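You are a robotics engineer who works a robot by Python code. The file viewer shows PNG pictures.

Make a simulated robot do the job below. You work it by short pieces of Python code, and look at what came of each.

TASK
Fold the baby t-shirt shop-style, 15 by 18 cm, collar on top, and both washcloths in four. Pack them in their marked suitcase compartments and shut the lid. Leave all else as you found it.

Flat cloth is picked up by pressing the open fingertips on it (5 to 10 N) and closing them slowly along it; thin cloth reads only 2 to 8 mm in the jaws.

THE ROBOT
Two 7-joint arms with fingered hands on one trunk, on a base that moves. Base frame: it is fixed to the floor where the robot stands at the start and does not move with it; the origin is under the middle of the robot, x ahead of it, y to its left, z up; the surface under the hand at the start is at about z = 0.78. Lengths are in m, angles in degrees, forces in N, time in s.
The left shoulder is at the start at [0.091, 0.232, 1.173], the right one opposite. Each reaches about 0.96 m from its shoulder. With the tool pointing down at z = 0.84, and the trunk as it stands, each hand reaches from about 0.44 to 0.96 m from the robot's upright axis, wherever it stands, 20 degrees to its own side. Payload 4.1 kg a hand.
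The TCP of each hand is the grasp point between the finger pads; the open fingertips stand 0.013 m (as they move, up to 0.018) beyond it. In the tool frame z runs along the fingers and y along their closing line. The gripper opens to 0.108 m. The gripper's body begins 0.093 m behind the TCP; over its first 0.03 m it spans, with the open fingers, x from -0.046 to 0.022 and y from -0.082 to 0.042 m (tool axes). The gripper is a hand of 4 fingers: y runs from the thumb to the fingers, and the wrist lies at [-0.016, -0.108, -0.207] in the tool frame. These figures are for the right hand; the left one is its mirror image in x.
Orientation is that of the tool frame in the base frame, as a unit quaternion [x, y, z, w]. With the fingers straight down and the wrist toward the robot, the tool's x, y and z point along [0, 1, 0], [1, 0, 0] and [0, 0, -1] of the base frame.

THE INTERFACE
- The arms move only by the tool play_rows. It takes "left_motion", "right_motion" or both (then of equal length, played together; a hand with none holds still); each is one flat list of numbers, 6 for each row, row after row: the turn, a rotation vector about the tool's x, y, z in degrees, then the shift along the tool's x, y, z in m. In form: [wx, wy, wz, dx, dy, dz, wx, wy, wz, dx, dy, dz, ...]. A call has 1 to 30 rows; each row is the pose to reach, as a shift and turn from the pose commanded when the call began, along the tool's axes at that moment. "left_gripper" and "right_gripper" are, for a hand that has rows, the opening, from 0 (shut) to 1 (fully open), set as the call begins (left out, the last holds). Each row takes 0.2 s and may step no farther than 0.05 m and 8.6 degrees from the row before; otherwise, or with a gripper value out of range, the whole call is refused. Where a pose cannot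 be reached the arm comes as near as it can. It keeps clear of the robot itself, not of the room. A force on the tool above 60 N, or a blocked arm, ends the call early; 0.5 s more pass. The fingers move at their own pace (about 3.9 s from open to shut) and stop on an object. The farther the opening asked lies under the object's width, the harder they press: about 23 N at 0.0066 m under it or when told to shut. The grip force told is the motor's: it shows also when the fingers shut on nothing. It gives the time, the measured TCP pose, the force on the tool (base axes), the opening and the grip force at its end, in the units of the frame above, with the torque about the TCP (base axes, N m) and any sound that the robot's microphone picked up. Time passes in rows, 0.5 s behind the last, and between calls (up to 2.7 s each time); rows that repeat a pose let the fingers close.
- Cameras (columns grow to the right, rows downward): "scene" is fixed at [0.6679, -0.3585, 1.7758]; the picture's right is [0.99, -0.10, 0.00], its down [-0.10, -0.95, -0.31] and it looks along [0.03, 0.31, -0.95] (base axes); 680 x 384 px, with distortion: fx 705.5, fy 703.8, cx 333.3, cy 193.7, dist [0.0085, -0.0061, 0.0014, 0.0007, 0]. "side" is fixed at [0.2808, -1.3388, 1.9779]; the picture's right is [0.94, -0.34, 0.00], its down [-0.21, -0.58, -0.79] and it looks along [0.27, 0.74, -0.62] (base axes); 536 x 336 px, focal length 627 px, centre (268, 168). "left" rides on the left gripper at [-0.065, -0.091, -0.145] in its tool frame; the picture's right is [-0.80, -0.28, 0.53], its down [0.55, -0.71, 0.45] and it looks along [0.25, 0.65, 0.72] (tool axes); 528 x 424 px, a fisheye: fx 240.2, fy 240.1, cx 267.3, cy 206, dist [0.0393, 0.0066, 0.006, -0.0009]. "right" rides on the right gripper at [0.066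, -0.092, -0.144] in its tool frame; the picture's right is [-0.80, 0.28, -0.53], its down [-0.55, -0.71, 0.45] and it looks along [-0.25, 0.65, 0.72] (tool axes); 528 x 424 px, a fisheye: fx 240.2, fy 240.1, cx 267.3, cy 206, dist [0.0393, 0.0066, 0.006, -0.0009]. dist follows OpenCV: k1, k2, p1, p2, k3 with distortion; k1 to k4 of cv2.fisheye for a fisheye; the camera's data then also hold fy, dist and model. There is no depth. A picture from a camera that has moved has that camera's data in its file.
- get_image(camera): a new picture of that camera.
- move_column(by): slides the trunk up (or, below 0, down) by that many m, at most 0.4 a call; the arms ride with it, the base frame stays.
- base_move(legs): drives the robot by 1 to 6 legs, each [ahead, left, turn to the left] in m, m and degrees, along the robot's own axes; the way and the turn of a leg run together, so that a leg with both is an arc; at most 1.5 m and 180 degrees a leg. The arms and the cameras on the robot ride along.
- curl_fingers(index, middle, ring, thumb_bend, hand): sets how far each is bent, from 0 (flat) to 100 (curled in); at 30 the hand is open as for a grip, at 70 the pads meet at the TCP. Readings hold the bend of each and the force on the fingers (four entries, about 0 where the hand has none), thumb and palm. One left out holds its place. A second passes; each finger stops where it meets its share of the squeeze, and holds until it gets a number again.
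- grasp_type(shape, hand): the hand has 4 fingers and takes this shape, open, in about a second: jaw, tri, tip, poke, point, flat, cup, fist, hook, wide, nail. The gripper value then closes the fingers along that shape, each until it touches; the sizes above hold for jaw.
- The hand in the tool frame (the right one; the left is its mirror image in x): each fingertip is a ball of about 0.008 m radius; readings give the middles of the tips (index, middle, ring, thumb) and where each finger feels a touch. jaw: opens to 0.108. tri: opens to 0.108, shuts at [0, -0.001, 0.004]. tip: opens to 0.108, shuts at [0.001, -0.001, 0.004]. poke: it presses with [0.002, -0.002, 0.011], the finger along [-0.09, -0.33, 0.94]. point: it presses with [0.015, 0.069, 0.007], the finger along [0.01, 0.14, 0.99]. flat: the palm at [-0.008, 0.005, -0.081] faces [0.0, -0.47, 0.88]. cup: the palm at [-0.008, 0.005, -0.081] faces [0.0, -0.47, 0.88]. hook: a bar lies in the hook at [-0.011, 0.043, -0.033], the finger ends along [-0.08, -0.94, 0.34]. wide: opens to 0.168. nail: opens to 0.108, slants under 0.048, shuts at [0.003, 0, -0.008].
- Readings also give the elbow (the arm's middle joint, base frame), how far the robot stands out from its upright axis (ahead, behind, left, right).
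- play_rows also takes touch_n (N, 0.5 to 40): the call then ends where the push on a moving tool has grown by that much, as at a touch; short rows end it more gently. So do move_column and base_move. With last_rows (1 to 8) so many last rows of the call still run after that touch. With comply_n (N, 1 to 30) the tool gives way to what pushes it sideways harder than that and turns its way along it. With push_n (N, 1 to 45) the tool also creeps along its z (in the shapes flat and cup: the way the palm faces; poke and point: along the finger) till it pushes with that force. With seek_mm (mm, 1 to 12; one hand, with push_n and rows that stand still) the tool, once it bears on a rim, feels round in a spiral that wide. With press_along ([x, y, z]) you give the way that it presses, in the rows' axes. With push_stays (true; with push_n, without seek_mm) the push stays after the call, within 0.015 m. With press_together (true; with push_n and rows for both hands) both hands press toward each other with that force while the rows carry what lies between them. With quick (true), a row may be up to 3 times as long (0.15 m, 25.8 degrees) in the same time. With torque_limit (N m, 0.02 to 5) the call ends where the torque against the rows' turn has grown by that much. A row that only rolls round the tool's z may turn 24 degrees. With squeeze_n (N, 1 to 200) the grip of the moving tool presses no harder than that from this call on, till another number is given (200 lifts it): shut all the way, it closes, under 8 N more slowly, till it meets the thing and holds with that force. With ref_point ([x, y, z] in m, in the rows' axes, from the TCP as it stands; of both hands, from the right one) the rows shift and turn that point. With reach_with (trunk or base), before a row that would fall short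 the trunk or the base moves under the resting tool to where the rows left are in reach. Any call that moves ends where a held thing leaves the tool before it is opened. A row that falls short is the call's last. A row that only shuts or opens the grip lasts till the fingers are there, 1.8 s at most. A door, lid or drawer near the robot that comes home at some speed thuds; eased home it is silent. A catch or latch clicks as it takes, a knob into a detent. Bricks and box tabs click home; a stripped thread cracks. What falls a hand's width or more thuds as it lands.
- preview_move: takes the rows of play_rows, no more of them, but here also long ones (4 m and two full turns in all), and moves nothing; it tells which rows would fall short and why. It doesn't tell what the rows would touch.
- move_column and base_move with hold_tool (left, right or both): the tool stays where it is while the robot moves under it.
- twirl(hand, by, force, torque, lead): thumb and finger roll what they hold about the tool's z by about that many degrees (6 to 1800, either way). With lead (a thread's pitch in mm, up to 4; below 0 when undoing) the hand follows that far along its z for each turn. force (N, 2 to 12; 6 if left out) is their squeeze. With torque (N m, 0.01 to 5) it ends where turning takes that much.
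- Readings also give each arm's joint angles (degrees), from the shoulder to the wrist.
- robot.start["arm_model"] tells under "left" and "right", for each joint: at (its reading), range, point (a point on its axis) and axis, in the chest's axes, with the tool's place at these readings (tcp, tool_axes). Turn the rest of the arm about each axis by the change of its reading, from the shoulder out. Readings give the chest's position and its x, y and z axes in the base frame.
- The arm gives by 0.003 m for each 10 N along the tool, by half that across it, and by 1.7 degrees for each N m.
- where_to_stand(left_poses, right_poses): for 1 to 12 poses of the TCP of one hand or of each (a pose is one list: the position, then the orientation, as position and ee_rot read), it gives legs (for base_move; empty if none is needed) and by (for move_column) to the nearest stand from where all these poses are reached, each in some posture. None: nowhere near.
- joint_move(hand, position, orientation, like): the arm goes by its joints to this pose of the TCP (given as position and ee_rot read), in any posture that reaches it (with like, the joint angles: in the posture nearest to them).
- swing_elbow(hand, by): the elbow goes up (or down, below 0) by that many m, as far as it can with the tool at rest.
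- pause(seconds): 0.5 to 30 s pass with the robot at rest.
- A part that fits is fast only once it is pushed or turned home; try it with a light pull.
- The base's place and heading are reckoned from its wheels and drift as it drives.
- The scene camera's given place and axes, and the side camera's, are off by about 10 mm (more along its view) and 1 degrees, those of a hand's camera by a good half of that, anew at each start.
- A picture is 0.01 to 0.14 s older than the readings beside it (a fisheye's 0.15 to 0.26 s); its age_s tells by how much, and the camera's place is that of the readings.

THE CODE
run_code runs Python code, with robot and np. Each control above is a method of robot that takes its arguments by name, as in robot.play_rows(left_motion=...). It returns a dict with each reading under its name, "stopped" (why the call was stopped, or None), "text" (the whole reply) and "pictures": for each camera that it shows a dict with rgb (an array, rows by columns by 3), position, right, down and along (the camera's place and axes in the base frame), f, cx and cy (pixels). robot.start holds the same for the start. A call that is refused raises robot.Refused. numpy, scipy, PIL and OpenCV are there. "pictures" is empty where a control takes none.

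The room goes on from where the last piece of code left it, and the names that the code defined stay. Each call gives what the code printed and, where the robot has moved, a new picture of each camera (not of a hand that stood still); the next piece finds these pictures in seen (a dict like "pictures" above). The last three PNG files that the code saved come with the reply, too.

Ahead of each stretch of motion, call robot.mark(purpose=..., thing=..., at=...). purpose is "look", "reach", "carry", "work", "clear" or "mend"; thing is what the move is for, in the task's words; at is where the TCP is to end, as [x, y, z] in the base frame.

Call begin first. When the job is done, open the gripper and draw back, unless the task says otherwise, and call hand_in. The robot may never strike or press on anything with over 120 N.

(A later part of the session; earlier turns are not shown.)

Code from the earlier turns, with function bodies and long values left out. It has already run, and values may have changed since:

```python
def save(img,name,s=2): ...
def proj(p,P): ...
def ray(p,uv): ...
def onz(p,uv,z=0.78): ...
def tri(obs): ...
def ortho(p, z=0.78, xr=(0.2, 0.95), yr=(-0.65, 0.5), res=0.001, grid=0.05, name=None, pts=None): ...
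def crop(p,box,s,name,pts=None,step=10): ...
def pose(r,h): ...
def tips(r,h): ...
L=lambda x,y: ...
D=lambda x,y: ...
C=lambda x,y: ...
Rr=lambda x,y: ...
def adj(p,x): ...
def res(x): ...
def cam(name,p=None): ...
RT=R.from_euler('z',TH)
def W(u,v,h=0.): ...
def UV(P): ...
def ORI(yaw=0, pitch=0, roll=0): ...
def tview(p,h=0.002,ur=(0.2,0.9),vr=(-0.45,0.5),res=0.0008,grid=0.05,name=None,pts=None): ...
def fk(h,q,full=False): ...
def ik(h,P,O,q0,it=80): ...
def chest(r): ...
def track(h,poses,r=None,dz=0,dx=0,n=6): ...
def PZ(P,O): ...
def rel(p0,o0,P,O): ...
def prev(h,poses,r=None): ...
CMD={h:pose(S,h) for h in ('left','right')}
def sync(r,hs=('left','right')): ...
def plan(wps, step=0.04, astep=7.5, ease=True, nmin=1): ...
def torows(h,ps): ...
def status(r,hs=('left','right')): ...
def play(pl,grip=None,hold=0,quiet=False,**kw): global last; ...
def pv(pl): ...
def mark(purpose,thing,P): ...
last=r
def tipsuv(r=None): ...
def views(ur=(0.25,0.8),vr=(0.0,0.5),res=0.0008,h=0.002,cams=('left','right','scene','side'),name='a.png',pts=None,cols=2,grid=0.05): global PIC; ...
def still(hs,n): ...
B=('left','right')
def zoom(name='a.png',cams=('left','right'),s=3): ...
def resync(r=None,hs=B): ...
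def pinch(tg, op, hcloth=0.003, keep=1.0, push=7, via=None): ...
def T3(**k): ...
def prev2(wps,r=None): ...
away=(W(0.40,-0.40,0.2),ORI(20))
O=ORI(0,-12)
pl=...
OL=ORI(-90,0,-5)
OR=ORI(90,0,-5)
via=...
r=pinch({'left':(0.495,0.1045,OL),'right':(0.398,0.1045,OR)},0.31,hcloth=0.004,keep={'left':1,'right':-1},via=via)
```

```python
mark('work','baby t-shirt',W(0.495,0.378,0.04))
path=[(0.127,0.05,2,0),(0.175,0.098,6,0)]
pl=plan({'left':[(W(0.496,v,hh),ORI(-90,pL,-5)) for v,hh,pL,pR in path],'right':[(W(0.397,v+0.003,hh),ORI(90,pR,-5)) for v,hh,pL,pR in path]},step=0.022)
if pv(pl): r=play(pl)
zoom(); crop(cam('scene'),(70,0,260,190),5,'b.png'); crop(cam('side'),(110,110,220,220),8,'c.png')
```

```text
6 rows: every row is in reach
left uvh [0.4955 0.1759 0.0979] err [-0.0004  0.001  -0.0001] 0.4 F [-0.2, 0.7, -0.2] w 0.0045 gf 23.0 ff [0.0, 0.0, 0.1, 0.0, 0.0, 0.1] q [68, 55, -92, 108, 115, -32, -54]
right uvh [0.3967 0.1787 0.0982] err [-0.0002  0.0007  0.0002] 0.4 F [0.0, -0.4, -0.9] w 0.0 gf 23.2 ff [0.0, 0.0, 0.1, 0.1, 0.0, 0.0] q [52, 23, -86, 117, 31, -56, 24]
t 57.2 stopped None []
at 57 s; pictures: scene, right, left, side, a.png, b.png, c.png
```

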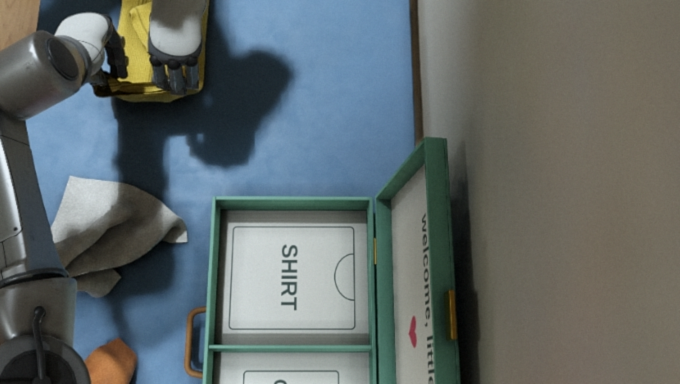

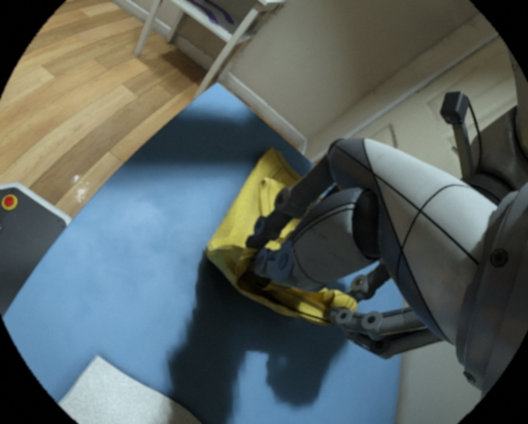

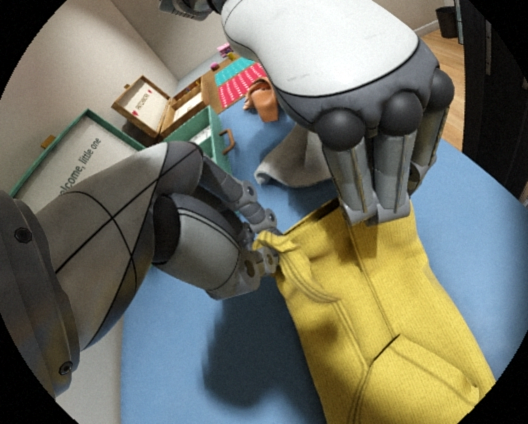

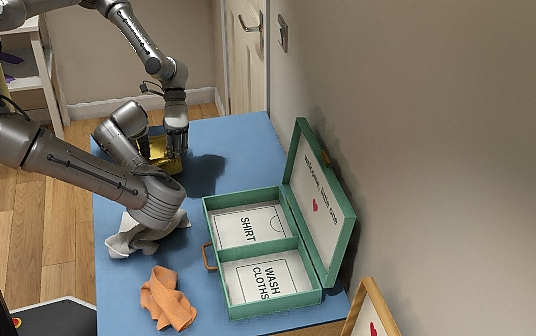

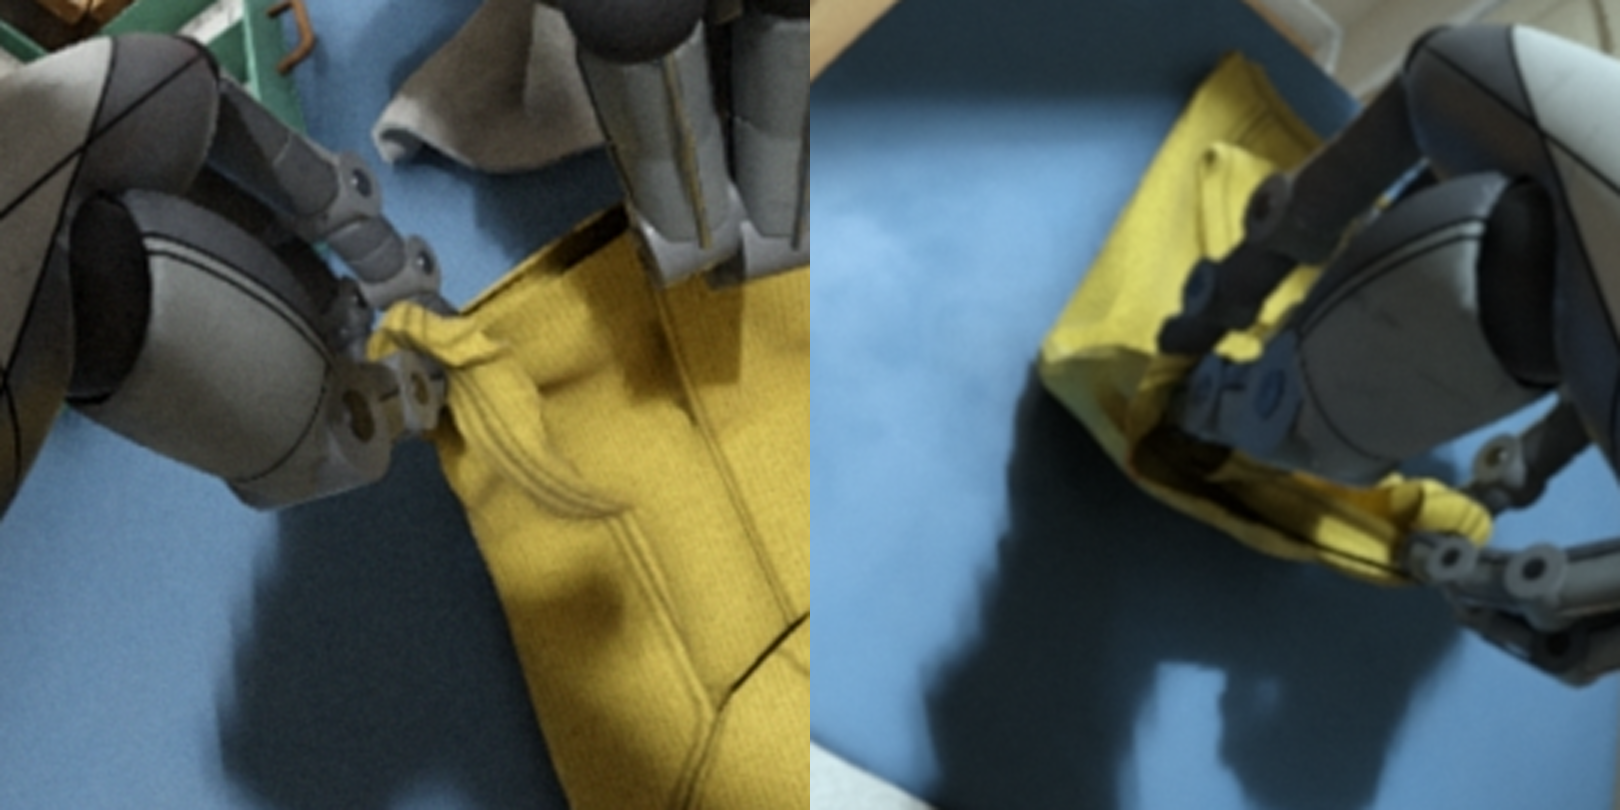

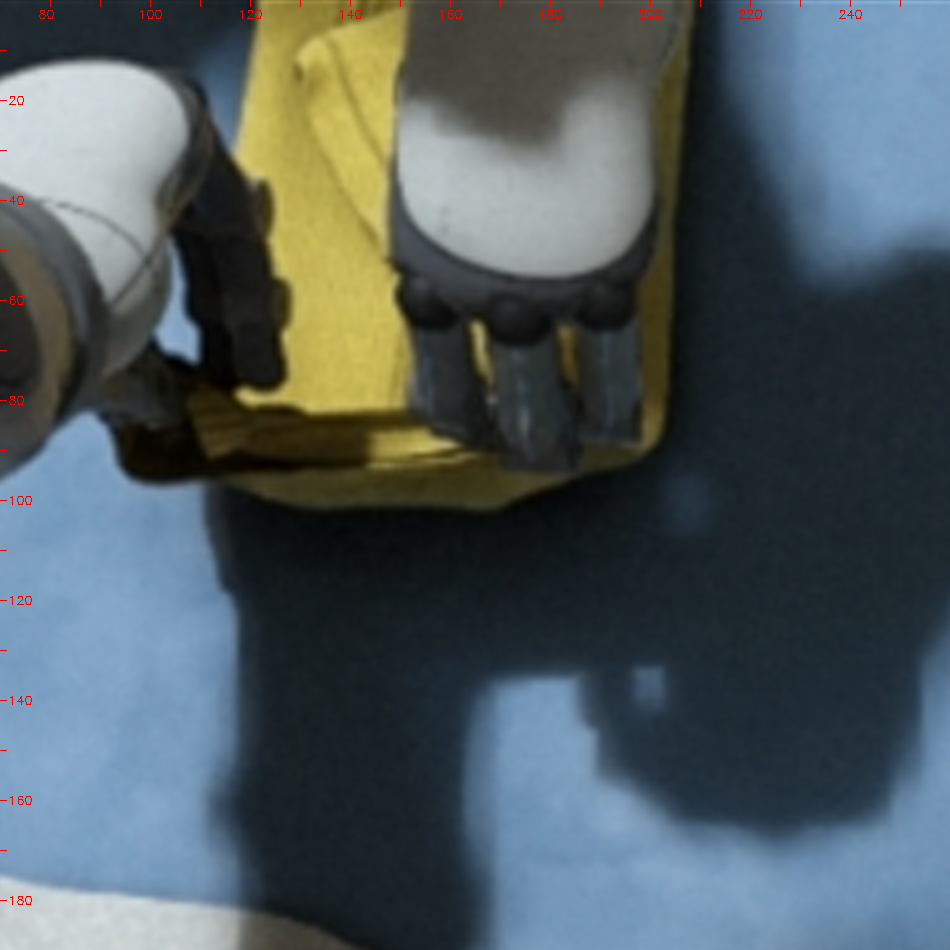

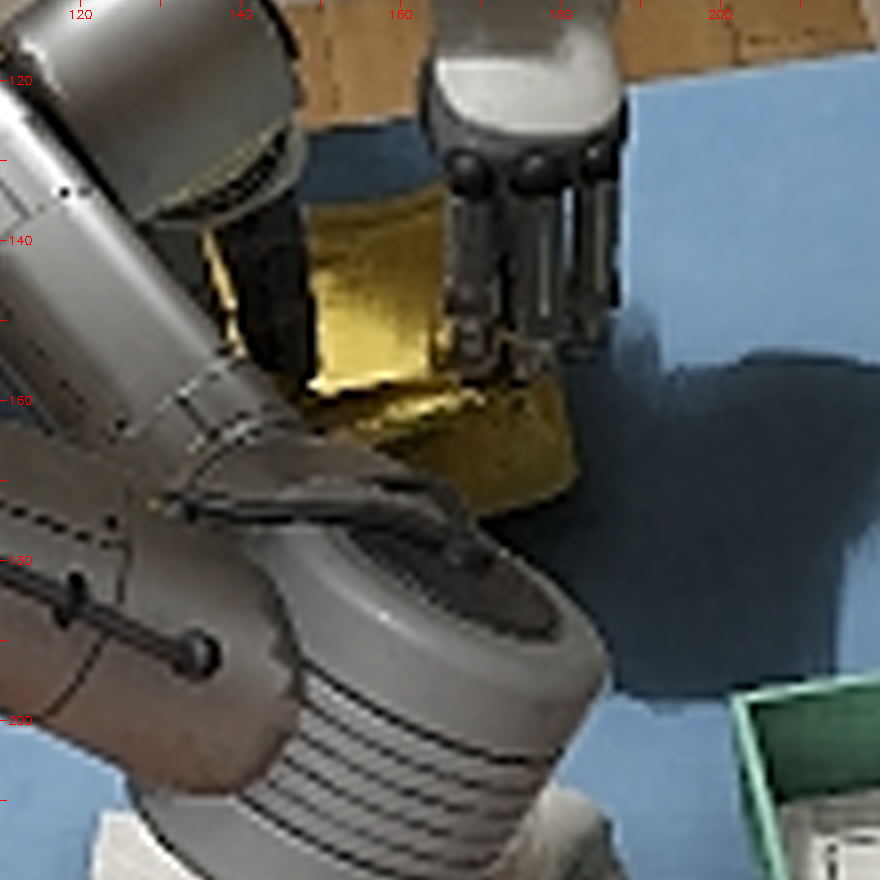

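```python
path=[(0.25,0.118,12,0),(0.32,0.095,18,0),(0.365,0.058,23,0),(0.382,0.040,25,0)]
pl=plan({'left':[(W(0.496,v,hh),ORI(-90,pL,-5)) for v,hh,pL,pR in path],'right':[(W(0.397,v+0.003,hh),ORI(90,pR,-5)) for v,hh,pL,pR in path]},step=0.022)
if pv(pl): r=play(pl)
views(ur=(0.3,0.6),vr=(0.15,0.5),res=0.0005,h=0.012,pts=tipsuv()); zoom('b.png')
```

```text
12 rows: every row is in reach
left uvh [0.4957 0.3836 0.04  ] err [-0.0001  0.0016 -0.    ] 0.3 F [-0.5, -0.4, 0.0] w 0.0041 gf 23.2 ff [0.1, 0.0, 0.1, 0.1, 0.0, 0.0] q [42, 57, -62, 64, 144, -74, -105]
right uvh [0.3972 0.3859 0.0399] err [ 0.0002  0.0009 -0.0001] 0.4 F [-0.4, -2.4, 0.7] w 0.0 gf 23.2 ff [0.1, 0.0, 0.0, 0.0, 0.1, 0.0] q [64, -8, -95, 74, 40, -40, 28]
t 60.9 stopped None []
at 61 s; pictures: scene, right, left, side, a.png, b.png
```

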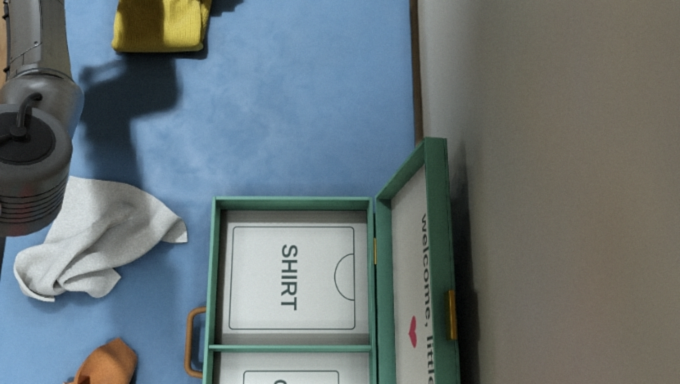

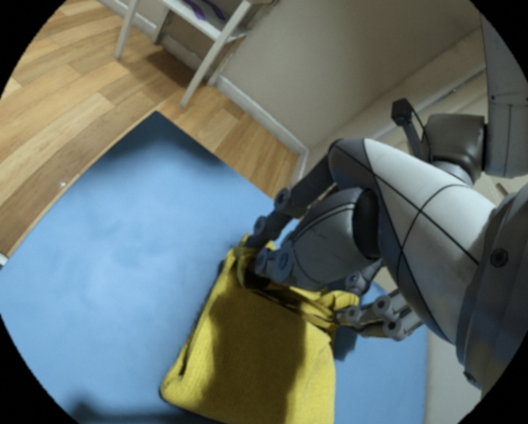

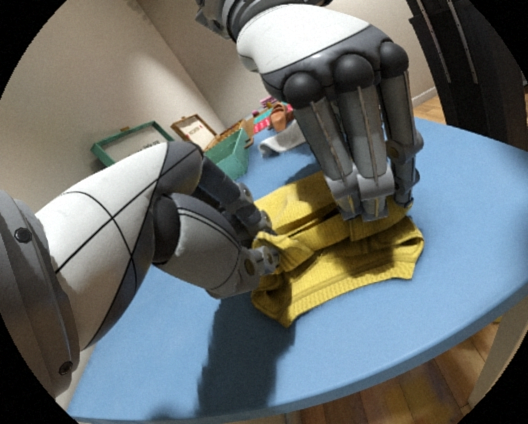

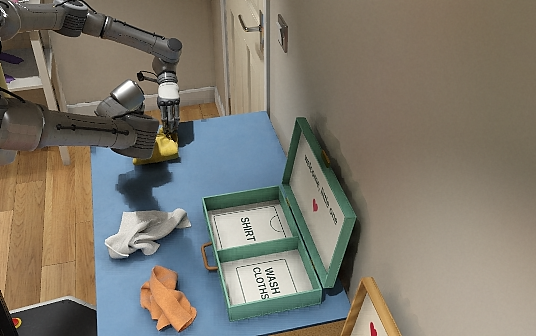

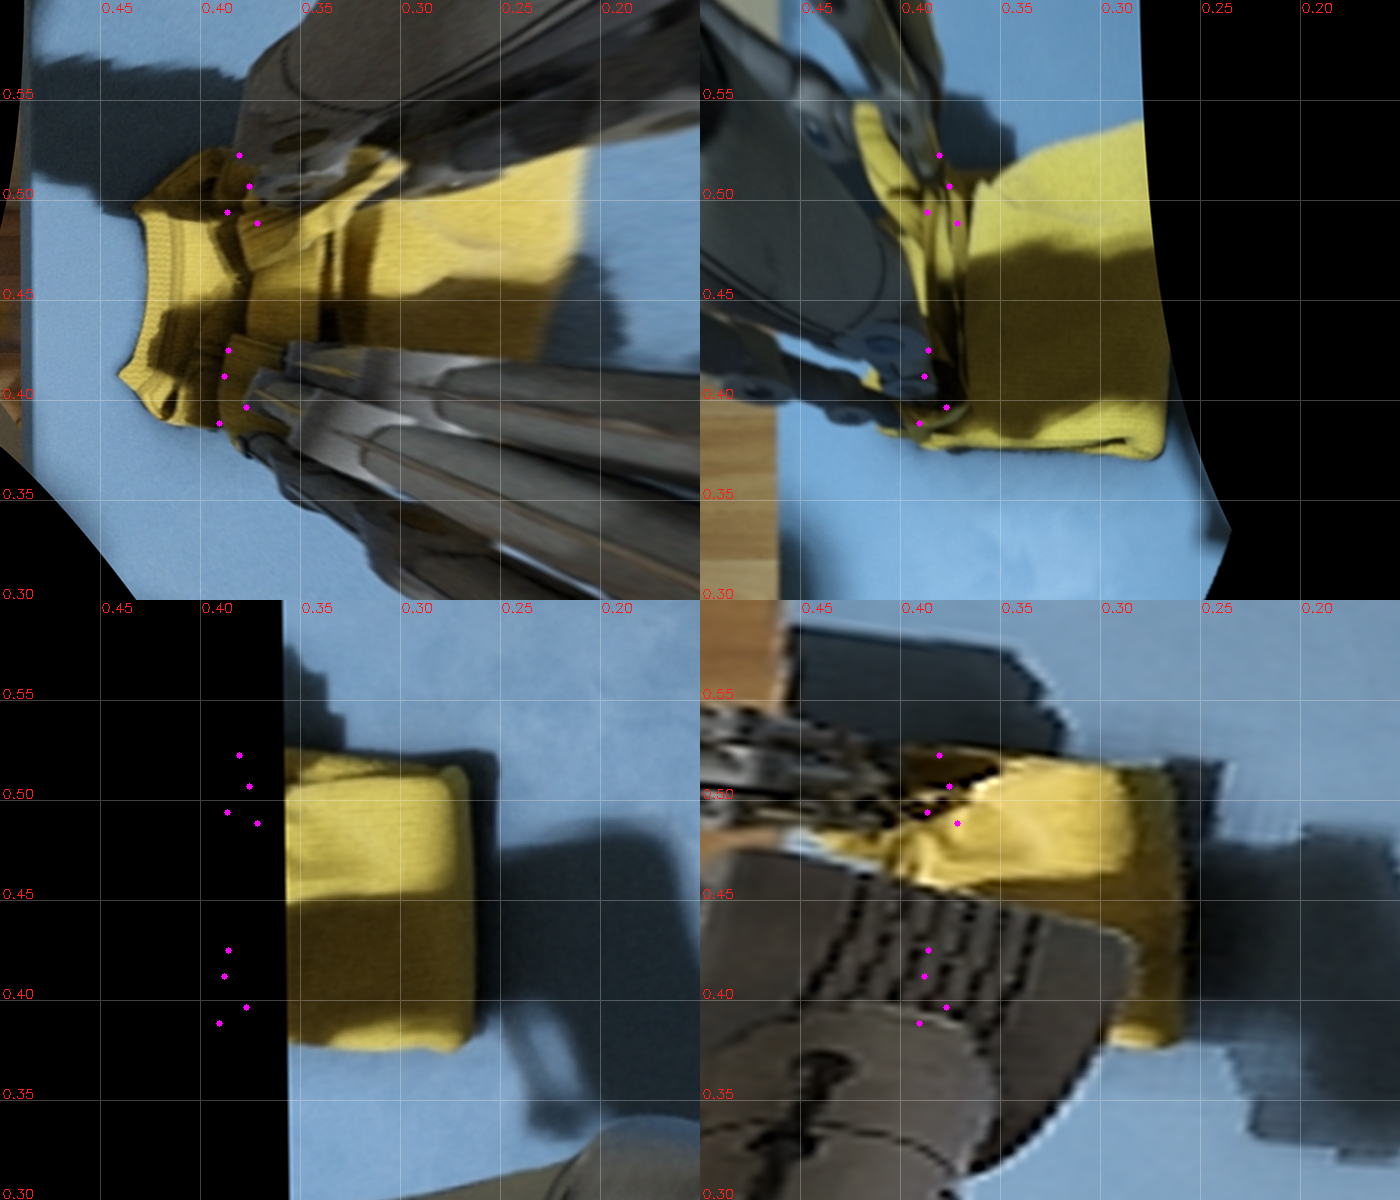

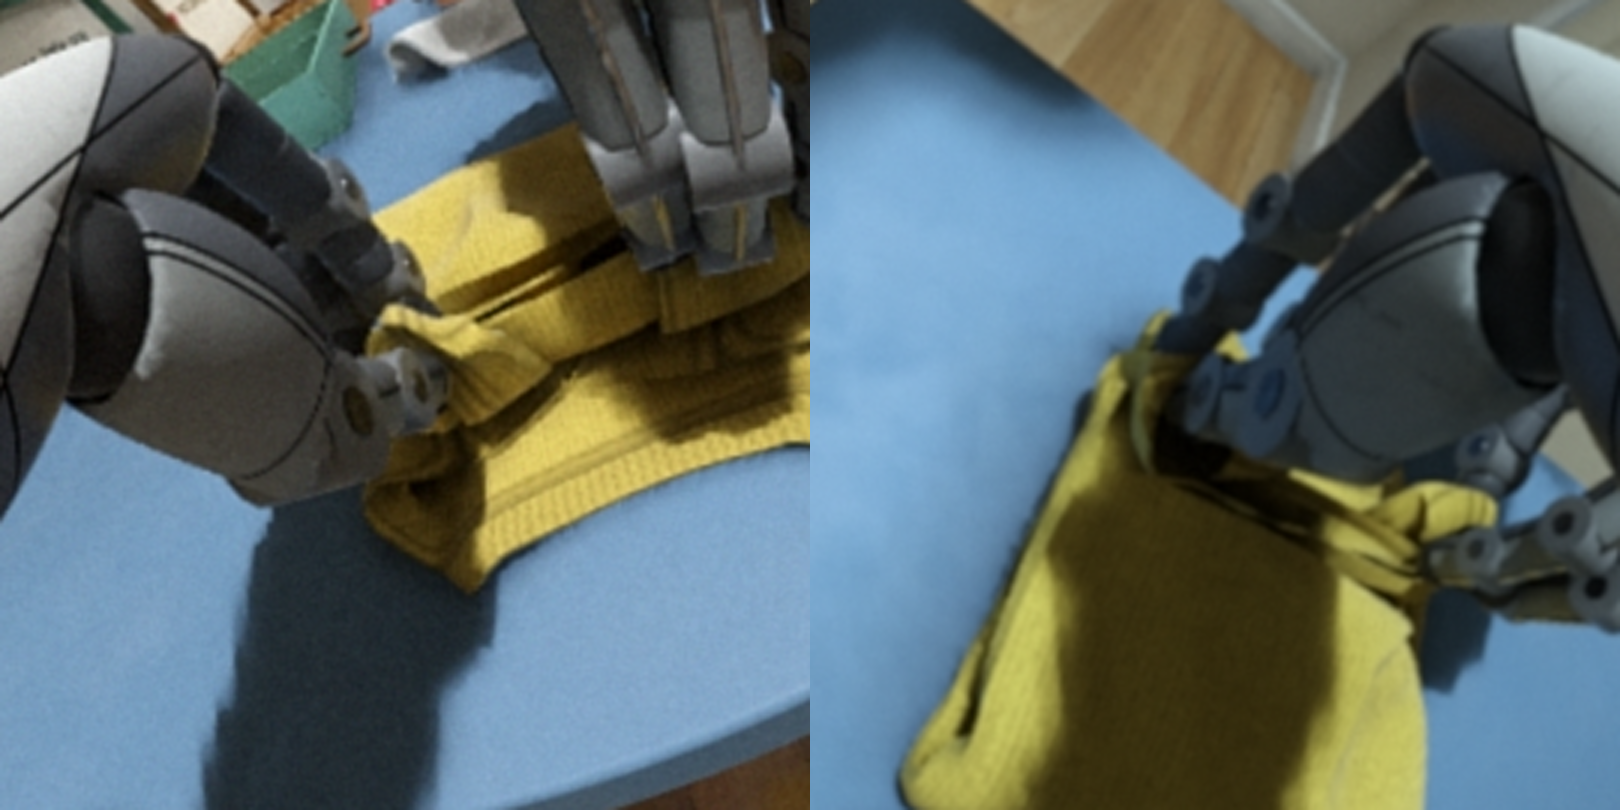

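```python
mark('clear','baby t-shirt',W(0.496,0.43,0.09))
OL=ORI(-90,22,-5); OR=ORI(90,4,-5)
a={'left':[(W(0.496,0.392,0.040),OL),(W(0.496,0.415,0.036),ORI(-90,12,-5)),(W(0.496,0.44,0.034),ORI(-90,8,-5)),(W(0.496,0.445,0.06),ORI(-90,5,-5)),(W(0.496,0.43,0.10),ORI(-90,0,-5))],
   'right':[(W(0.397,0.394,0.036),OR),(W(0.397,0.412,0.033),ORI(90,8,-5)),(W(0.397,0.428,0.033),ORI(90,12,-5)),(W(0.397,0.425,0.06),ORI(90,12,-5)),(W(0.397,0.39,0.10),ORI(90,8,-5))]}
pl=plan(a,step=0.014)
if pv(pl):
    r=play(still(B,2),grip={'left':0.2,'right':0.2},quiet=True)
    r=play(pl)
    views(ur=(0.3,0.6),vr=(0.15,0.5),res=0.0005,h=0.015); zoom('b.png')
```

```text
12 rows: every row is in reach
left uvh [0.496  0.4314 0.1002] err [0.0001 0.0014 0.0002] 0.3 F [-1.1, 0.1, 0.7] w 0.0218 gf 0.1 ff [0.0, 0.0, 0.0, 0.0, 0.0, 0.0] q [53, 70, -74, 90, 125, -60, -83]
right uvh [0.3964 0.391  0.0998] err [-0.0005  0.001  -0.0002] 0.5 F [1.8, 0.8, -1.7] w 0.0221 gf 0.1 ff [0.0, 0.1, 0.1, 0.0, 0.1, 0.0] q [68, -2, -96, 84, 32, -35, 39]
t 65.1 stopped None []
at 65 s; pictures: scene, right, left, side, a.png, b.png
```

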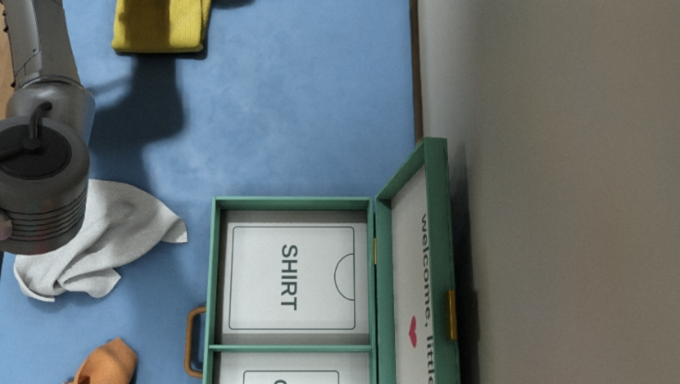

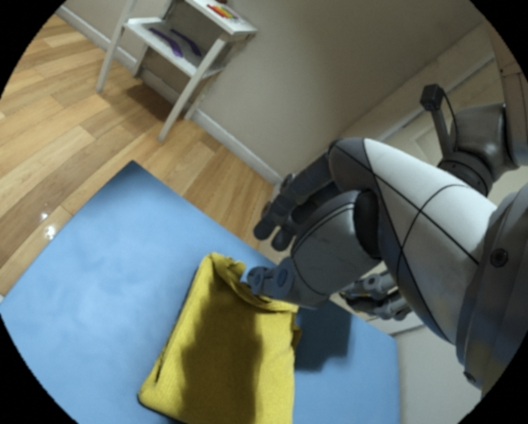

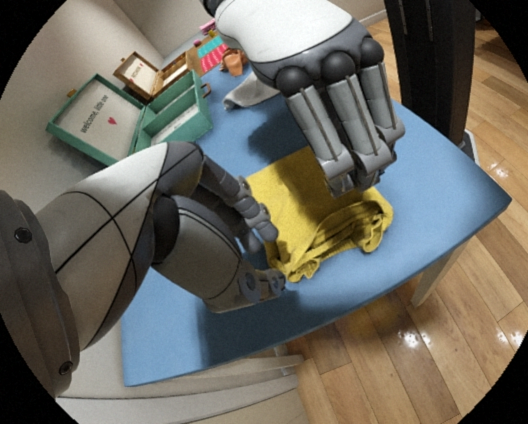

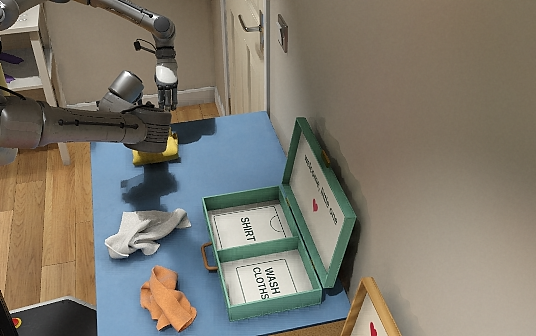

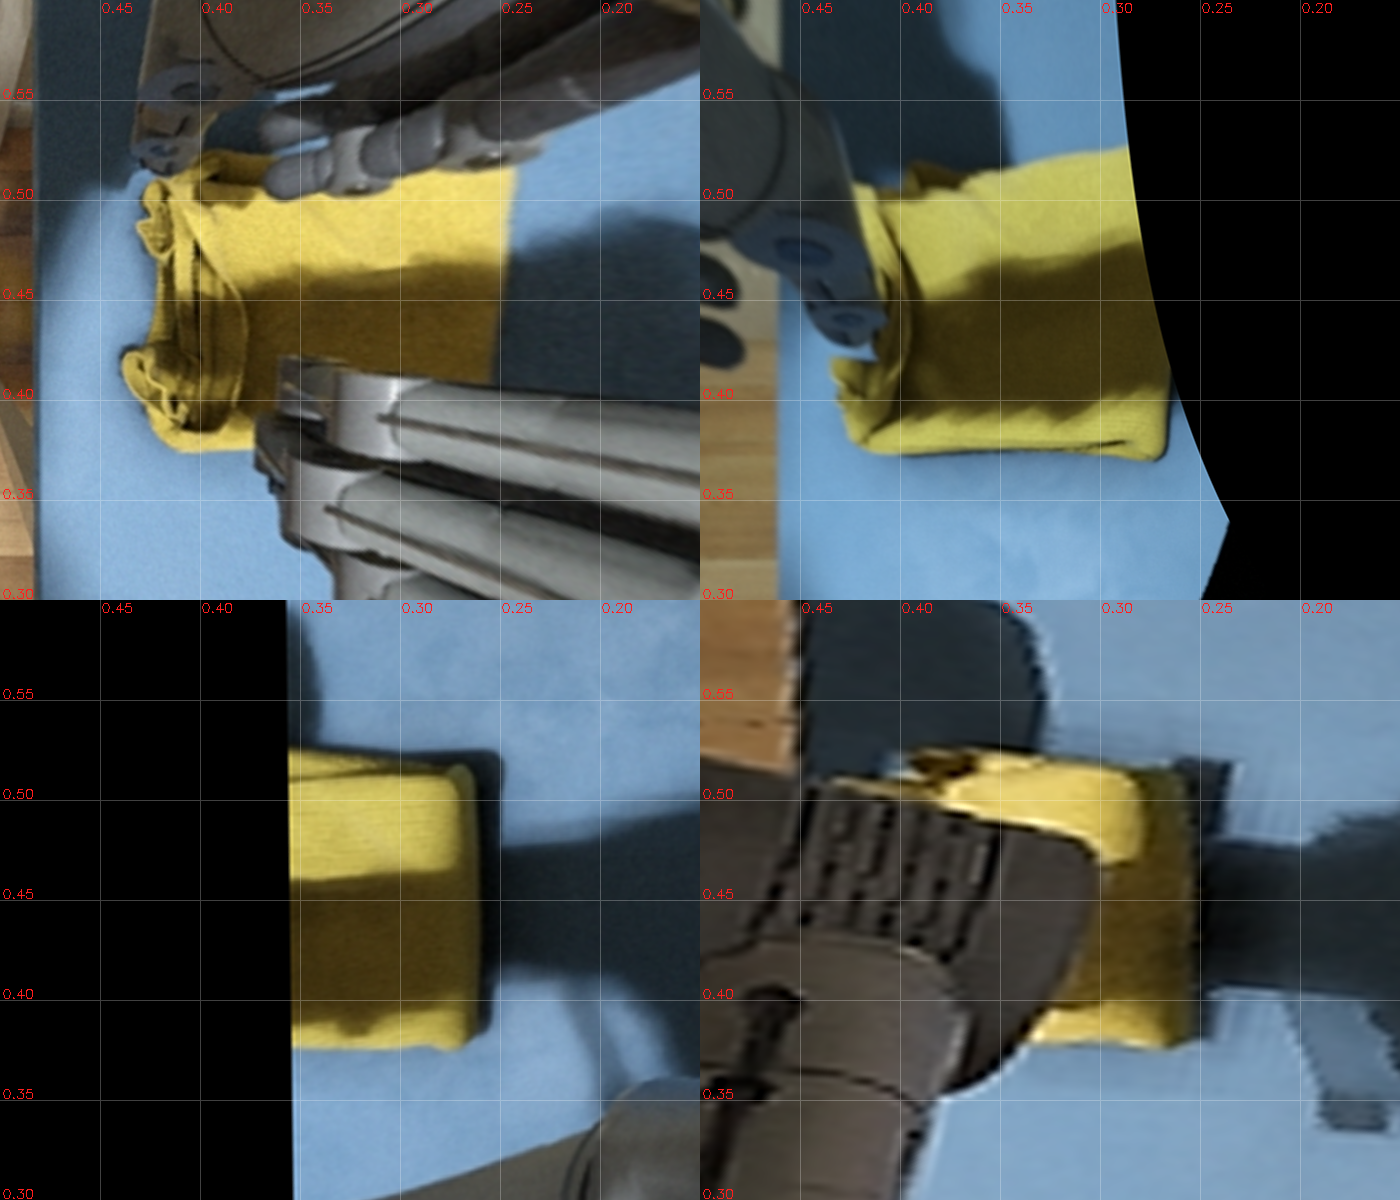

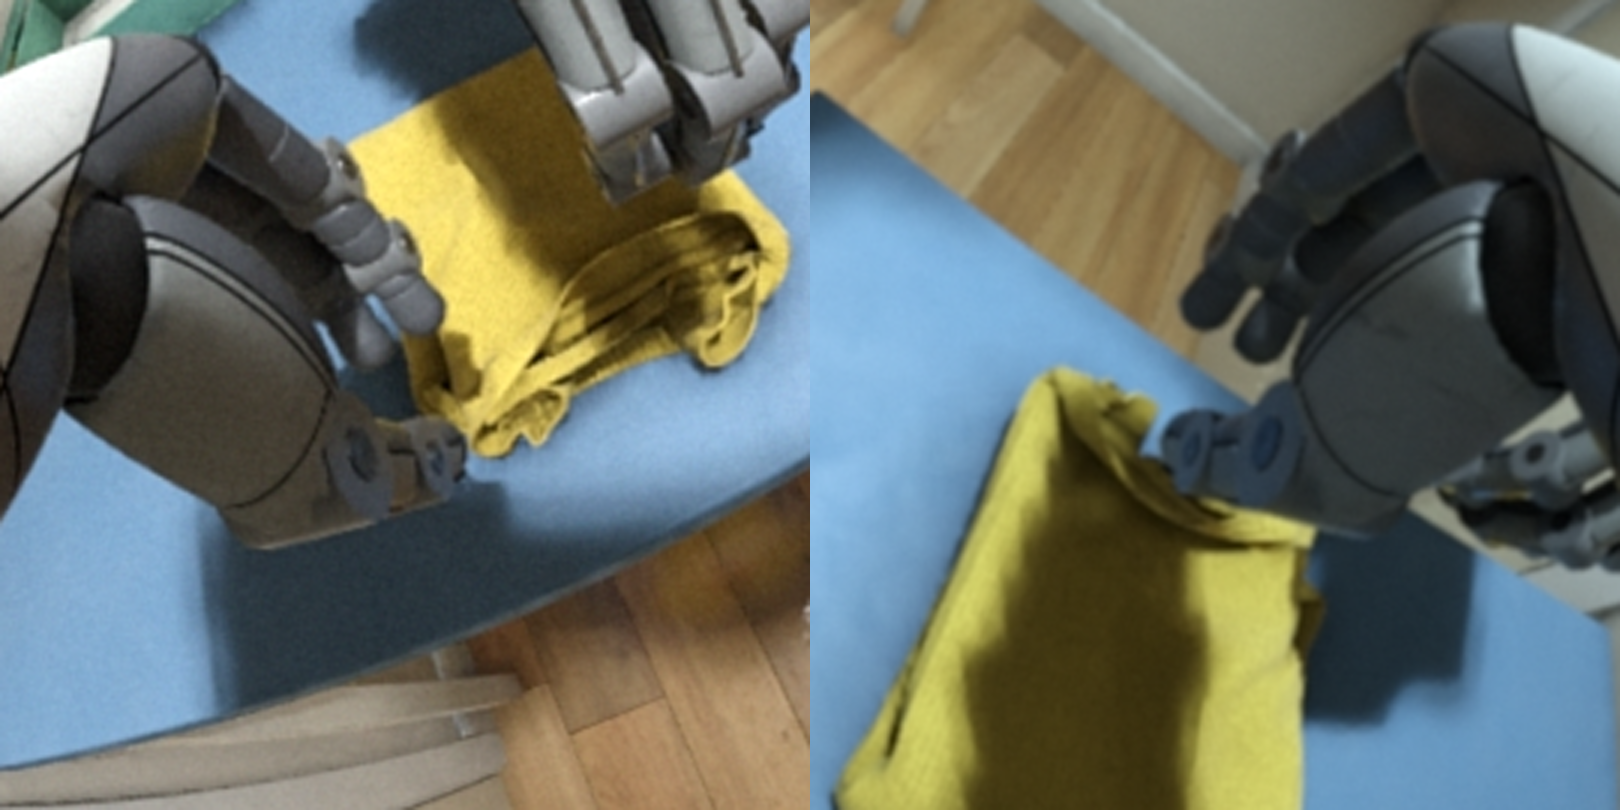

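```python
def merge(pls,delay=None):
    out={}
    for pl in pls:
        for h,v in pl.items(): out[h]=[CMD[h]]*((delay or {}).get(h,0))+list(v)
    n=max(len(v) for v in out.values())
    return {h:v+[v[-1]]*(n-len(v)) for h,v in out.items()}
mark('mend','baby t-shirt hem',W(0.425,0.455,0.035))
O=ORI(-90,-10,-5)
pa=plan({'right':[(W(0.41,0.25,0.14),ORI(80,5,-3)),(W(0.45,-0.05,0.2),ORI(48)),(W(0.48,-0.30,0.2),ORI(20))]},step=0.045)
pb=plan({'left':[(W(0.45,0.40,0.085),ORI(-90,-5,-5)),(W(0.425,0.392,0.055),O),(W(0.425,0.397,0.036),O),(W(0.425,0.425,0.033),O),(W(0.425,0.455,0.033),O),(W(0.43,0.458,0.06),O),(W(0.44,0.40,0.10),ORI(-90,0,-5))]},step=0.018)
pl=merge([pa,pb],{'left':3})
if pv(pl):
    r=play(pl,grip={'left':0.4,'right':0.4})
    views(ur=(0.3,0.6),vr=(0.15,0.5),res=0.0005,h=0.015,cams=('left','side','scene')); zoom('b.png',cams=('left',))
```

```text
21 rows: every row is in reach
right uvh [ 0.4797 -0.2987  0.2003] err [-0.0002  0.0014  0.0003] 0.2 F [-0.2, 1.5, 0.7] w 0.0421 gf 0.0 ff [0.0, 0.1, 0.0, 0.0, 0.0, 0.1] q [66, 98, -115, 139, 1, -35, 93]
left uvh [0.4398 0.4017 0.1002] err [-0.      0.0017  0.0002] 0.2 F [-0.6, 1.1, 1.0] w 0.0419 gf 0.1 ff [0.0, 0.0, 0.0, 0.0, 0.1, 0.0] q [51, 76, -76, 104, 122, -52, -77]
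t 70.4 stopped None []
at 70 s; pictures: scene, right, left, side, a.png, b.png
```

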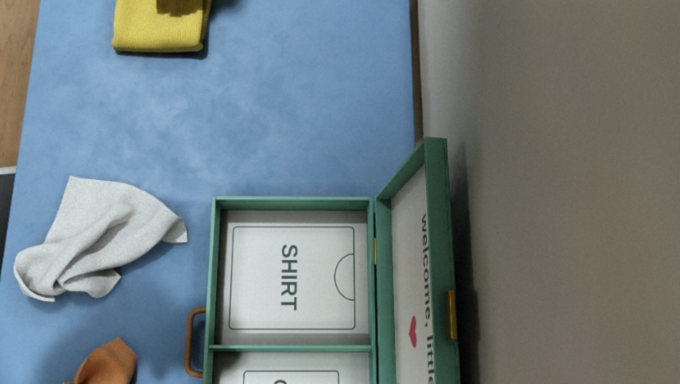

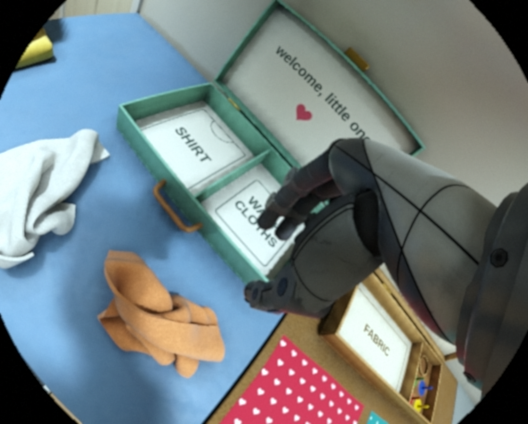

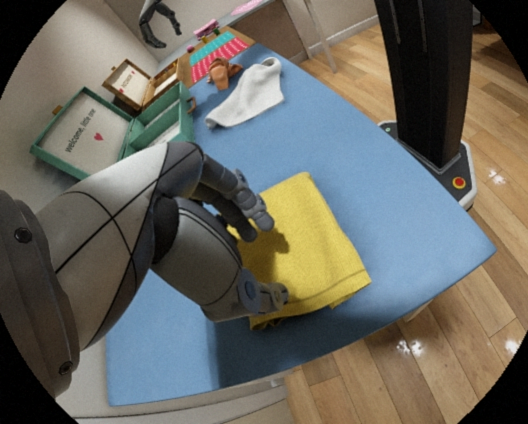

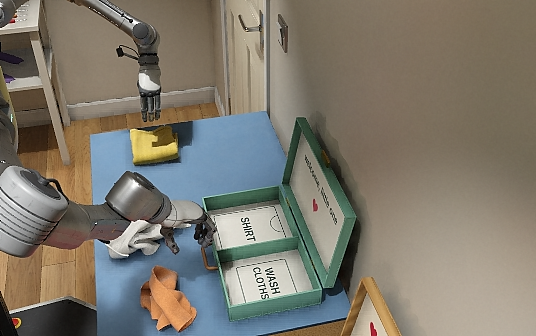

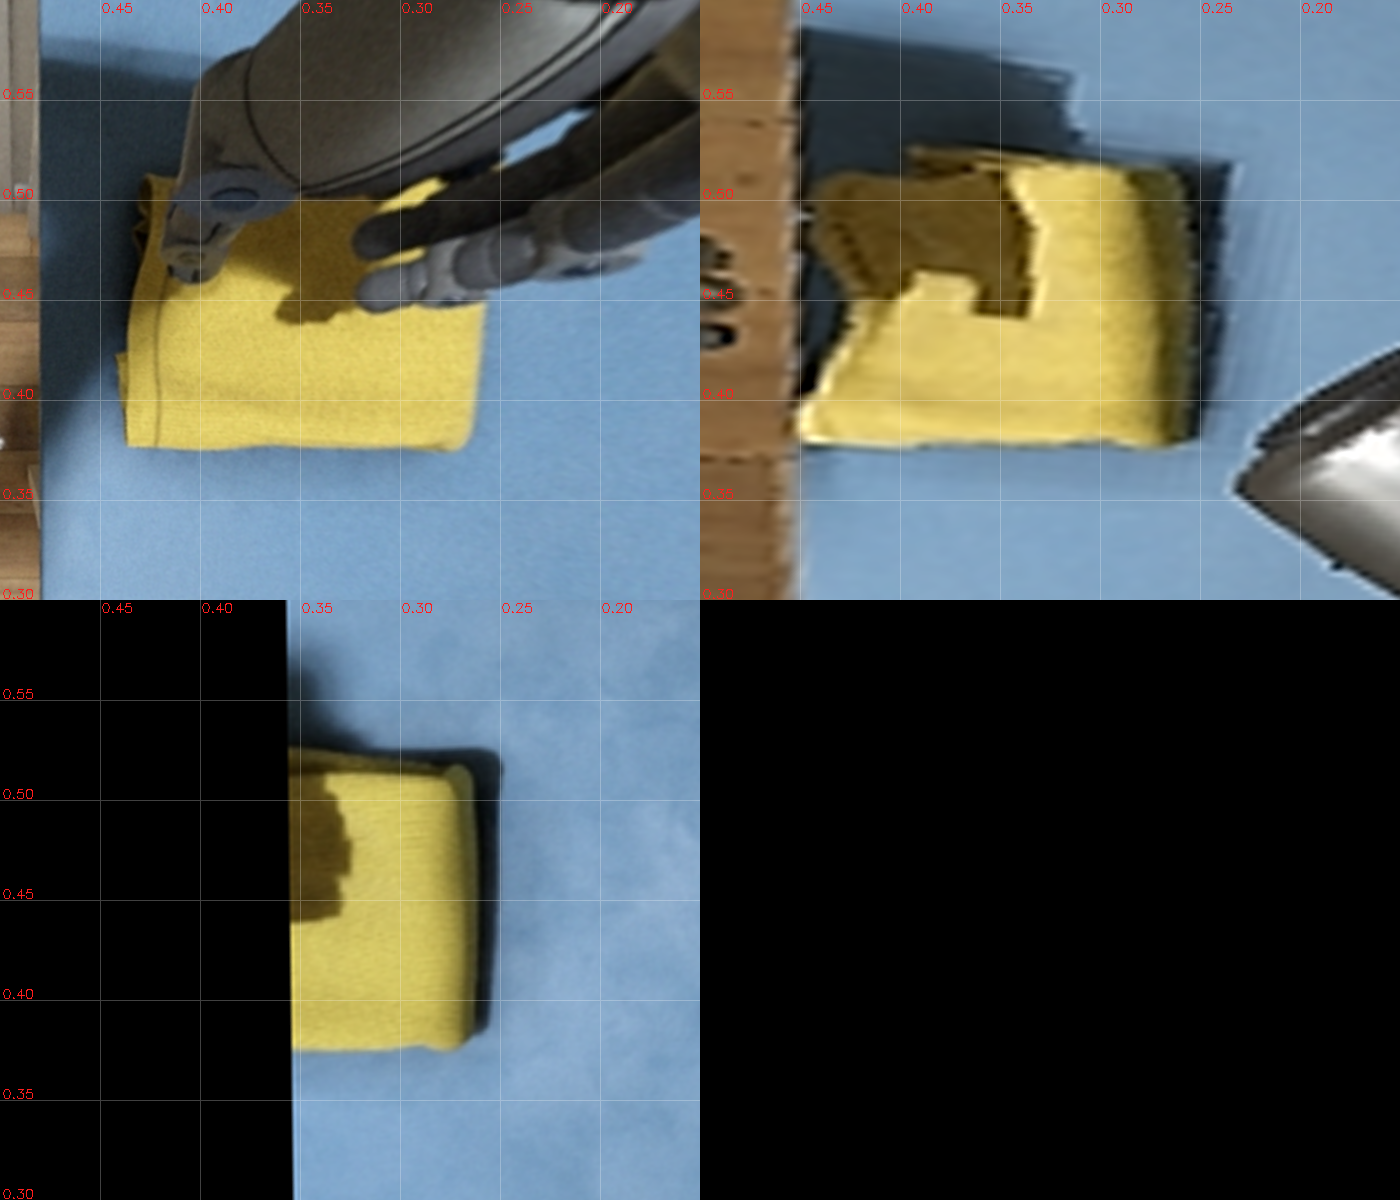

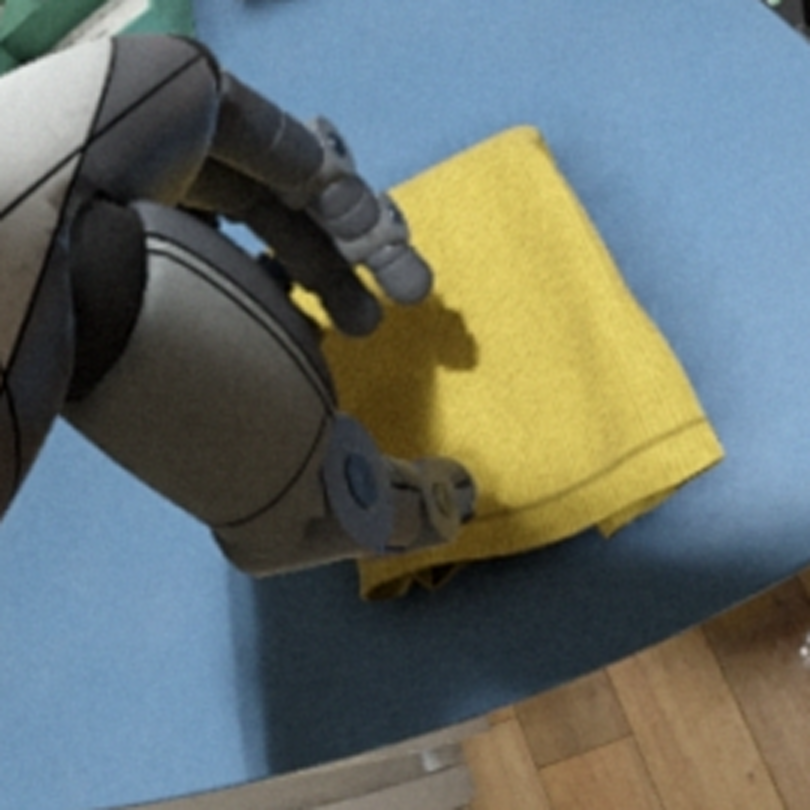

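```python
mark('reach','baby t-shirt',W(0.447,0.272,0.018))
O=ORI(-90,-10,0); H=('left',)
pl=plan({'left':[(W(0.446,0.29,0.08),ORI(-90,-8,0)),(W(0.447,0.272,0.048),O),(W(0.447,0.272,0.019),O)]},step=0.025)
if pv(pl):
    r=play(pl,grip={'left':0.29},quiet=True)
    r=play(still(H,3),push_n=7)
    P,O=CMD['left']; n=6
    r=play({'left':[(P+RT.apply([0,0.012,-0.002])*min(1,(i+1)/n),O) for i in range(n+2)]},grip={'left':0},push_n=7); resync(r,H)
    zoom('b.png',cams=('left',)); crop(cam('scene'),(90,0,230,100),7,'a.png'); crop(cam('side'),(120,110,200,180),10,'c.png')
```

```text
8 rows: every row is in reach
left uvh [0.4466 0.2733 0.0166] err [-0.0002  0.0013 -0.0024] 0.4 F [-1.2, 0.0, 2.3] w 0.0299 gf 0.1 ff [0.0, 0.0, 0.0, 0.1, 0.0, 0.0] q [53, 61, -91, 113, 78, -37, -37]
t 73.5 stopped None []
left uvh [0.447  0.2854 0.016 ] err [ 0.0001  0.0014 -0.001 ] 0.4 F [-2.2, 0.1, 6.7] w 0.0 gf 23.1 ff [0.1, 0.0, 0.1, 0.0, 0.0, 0.0] q [53, 62, -91, 112, 80, -37, -40]
t 75.6 stopped None []
at 76 s; pictures: scene, left, side, b.png, a.png, c.png
```

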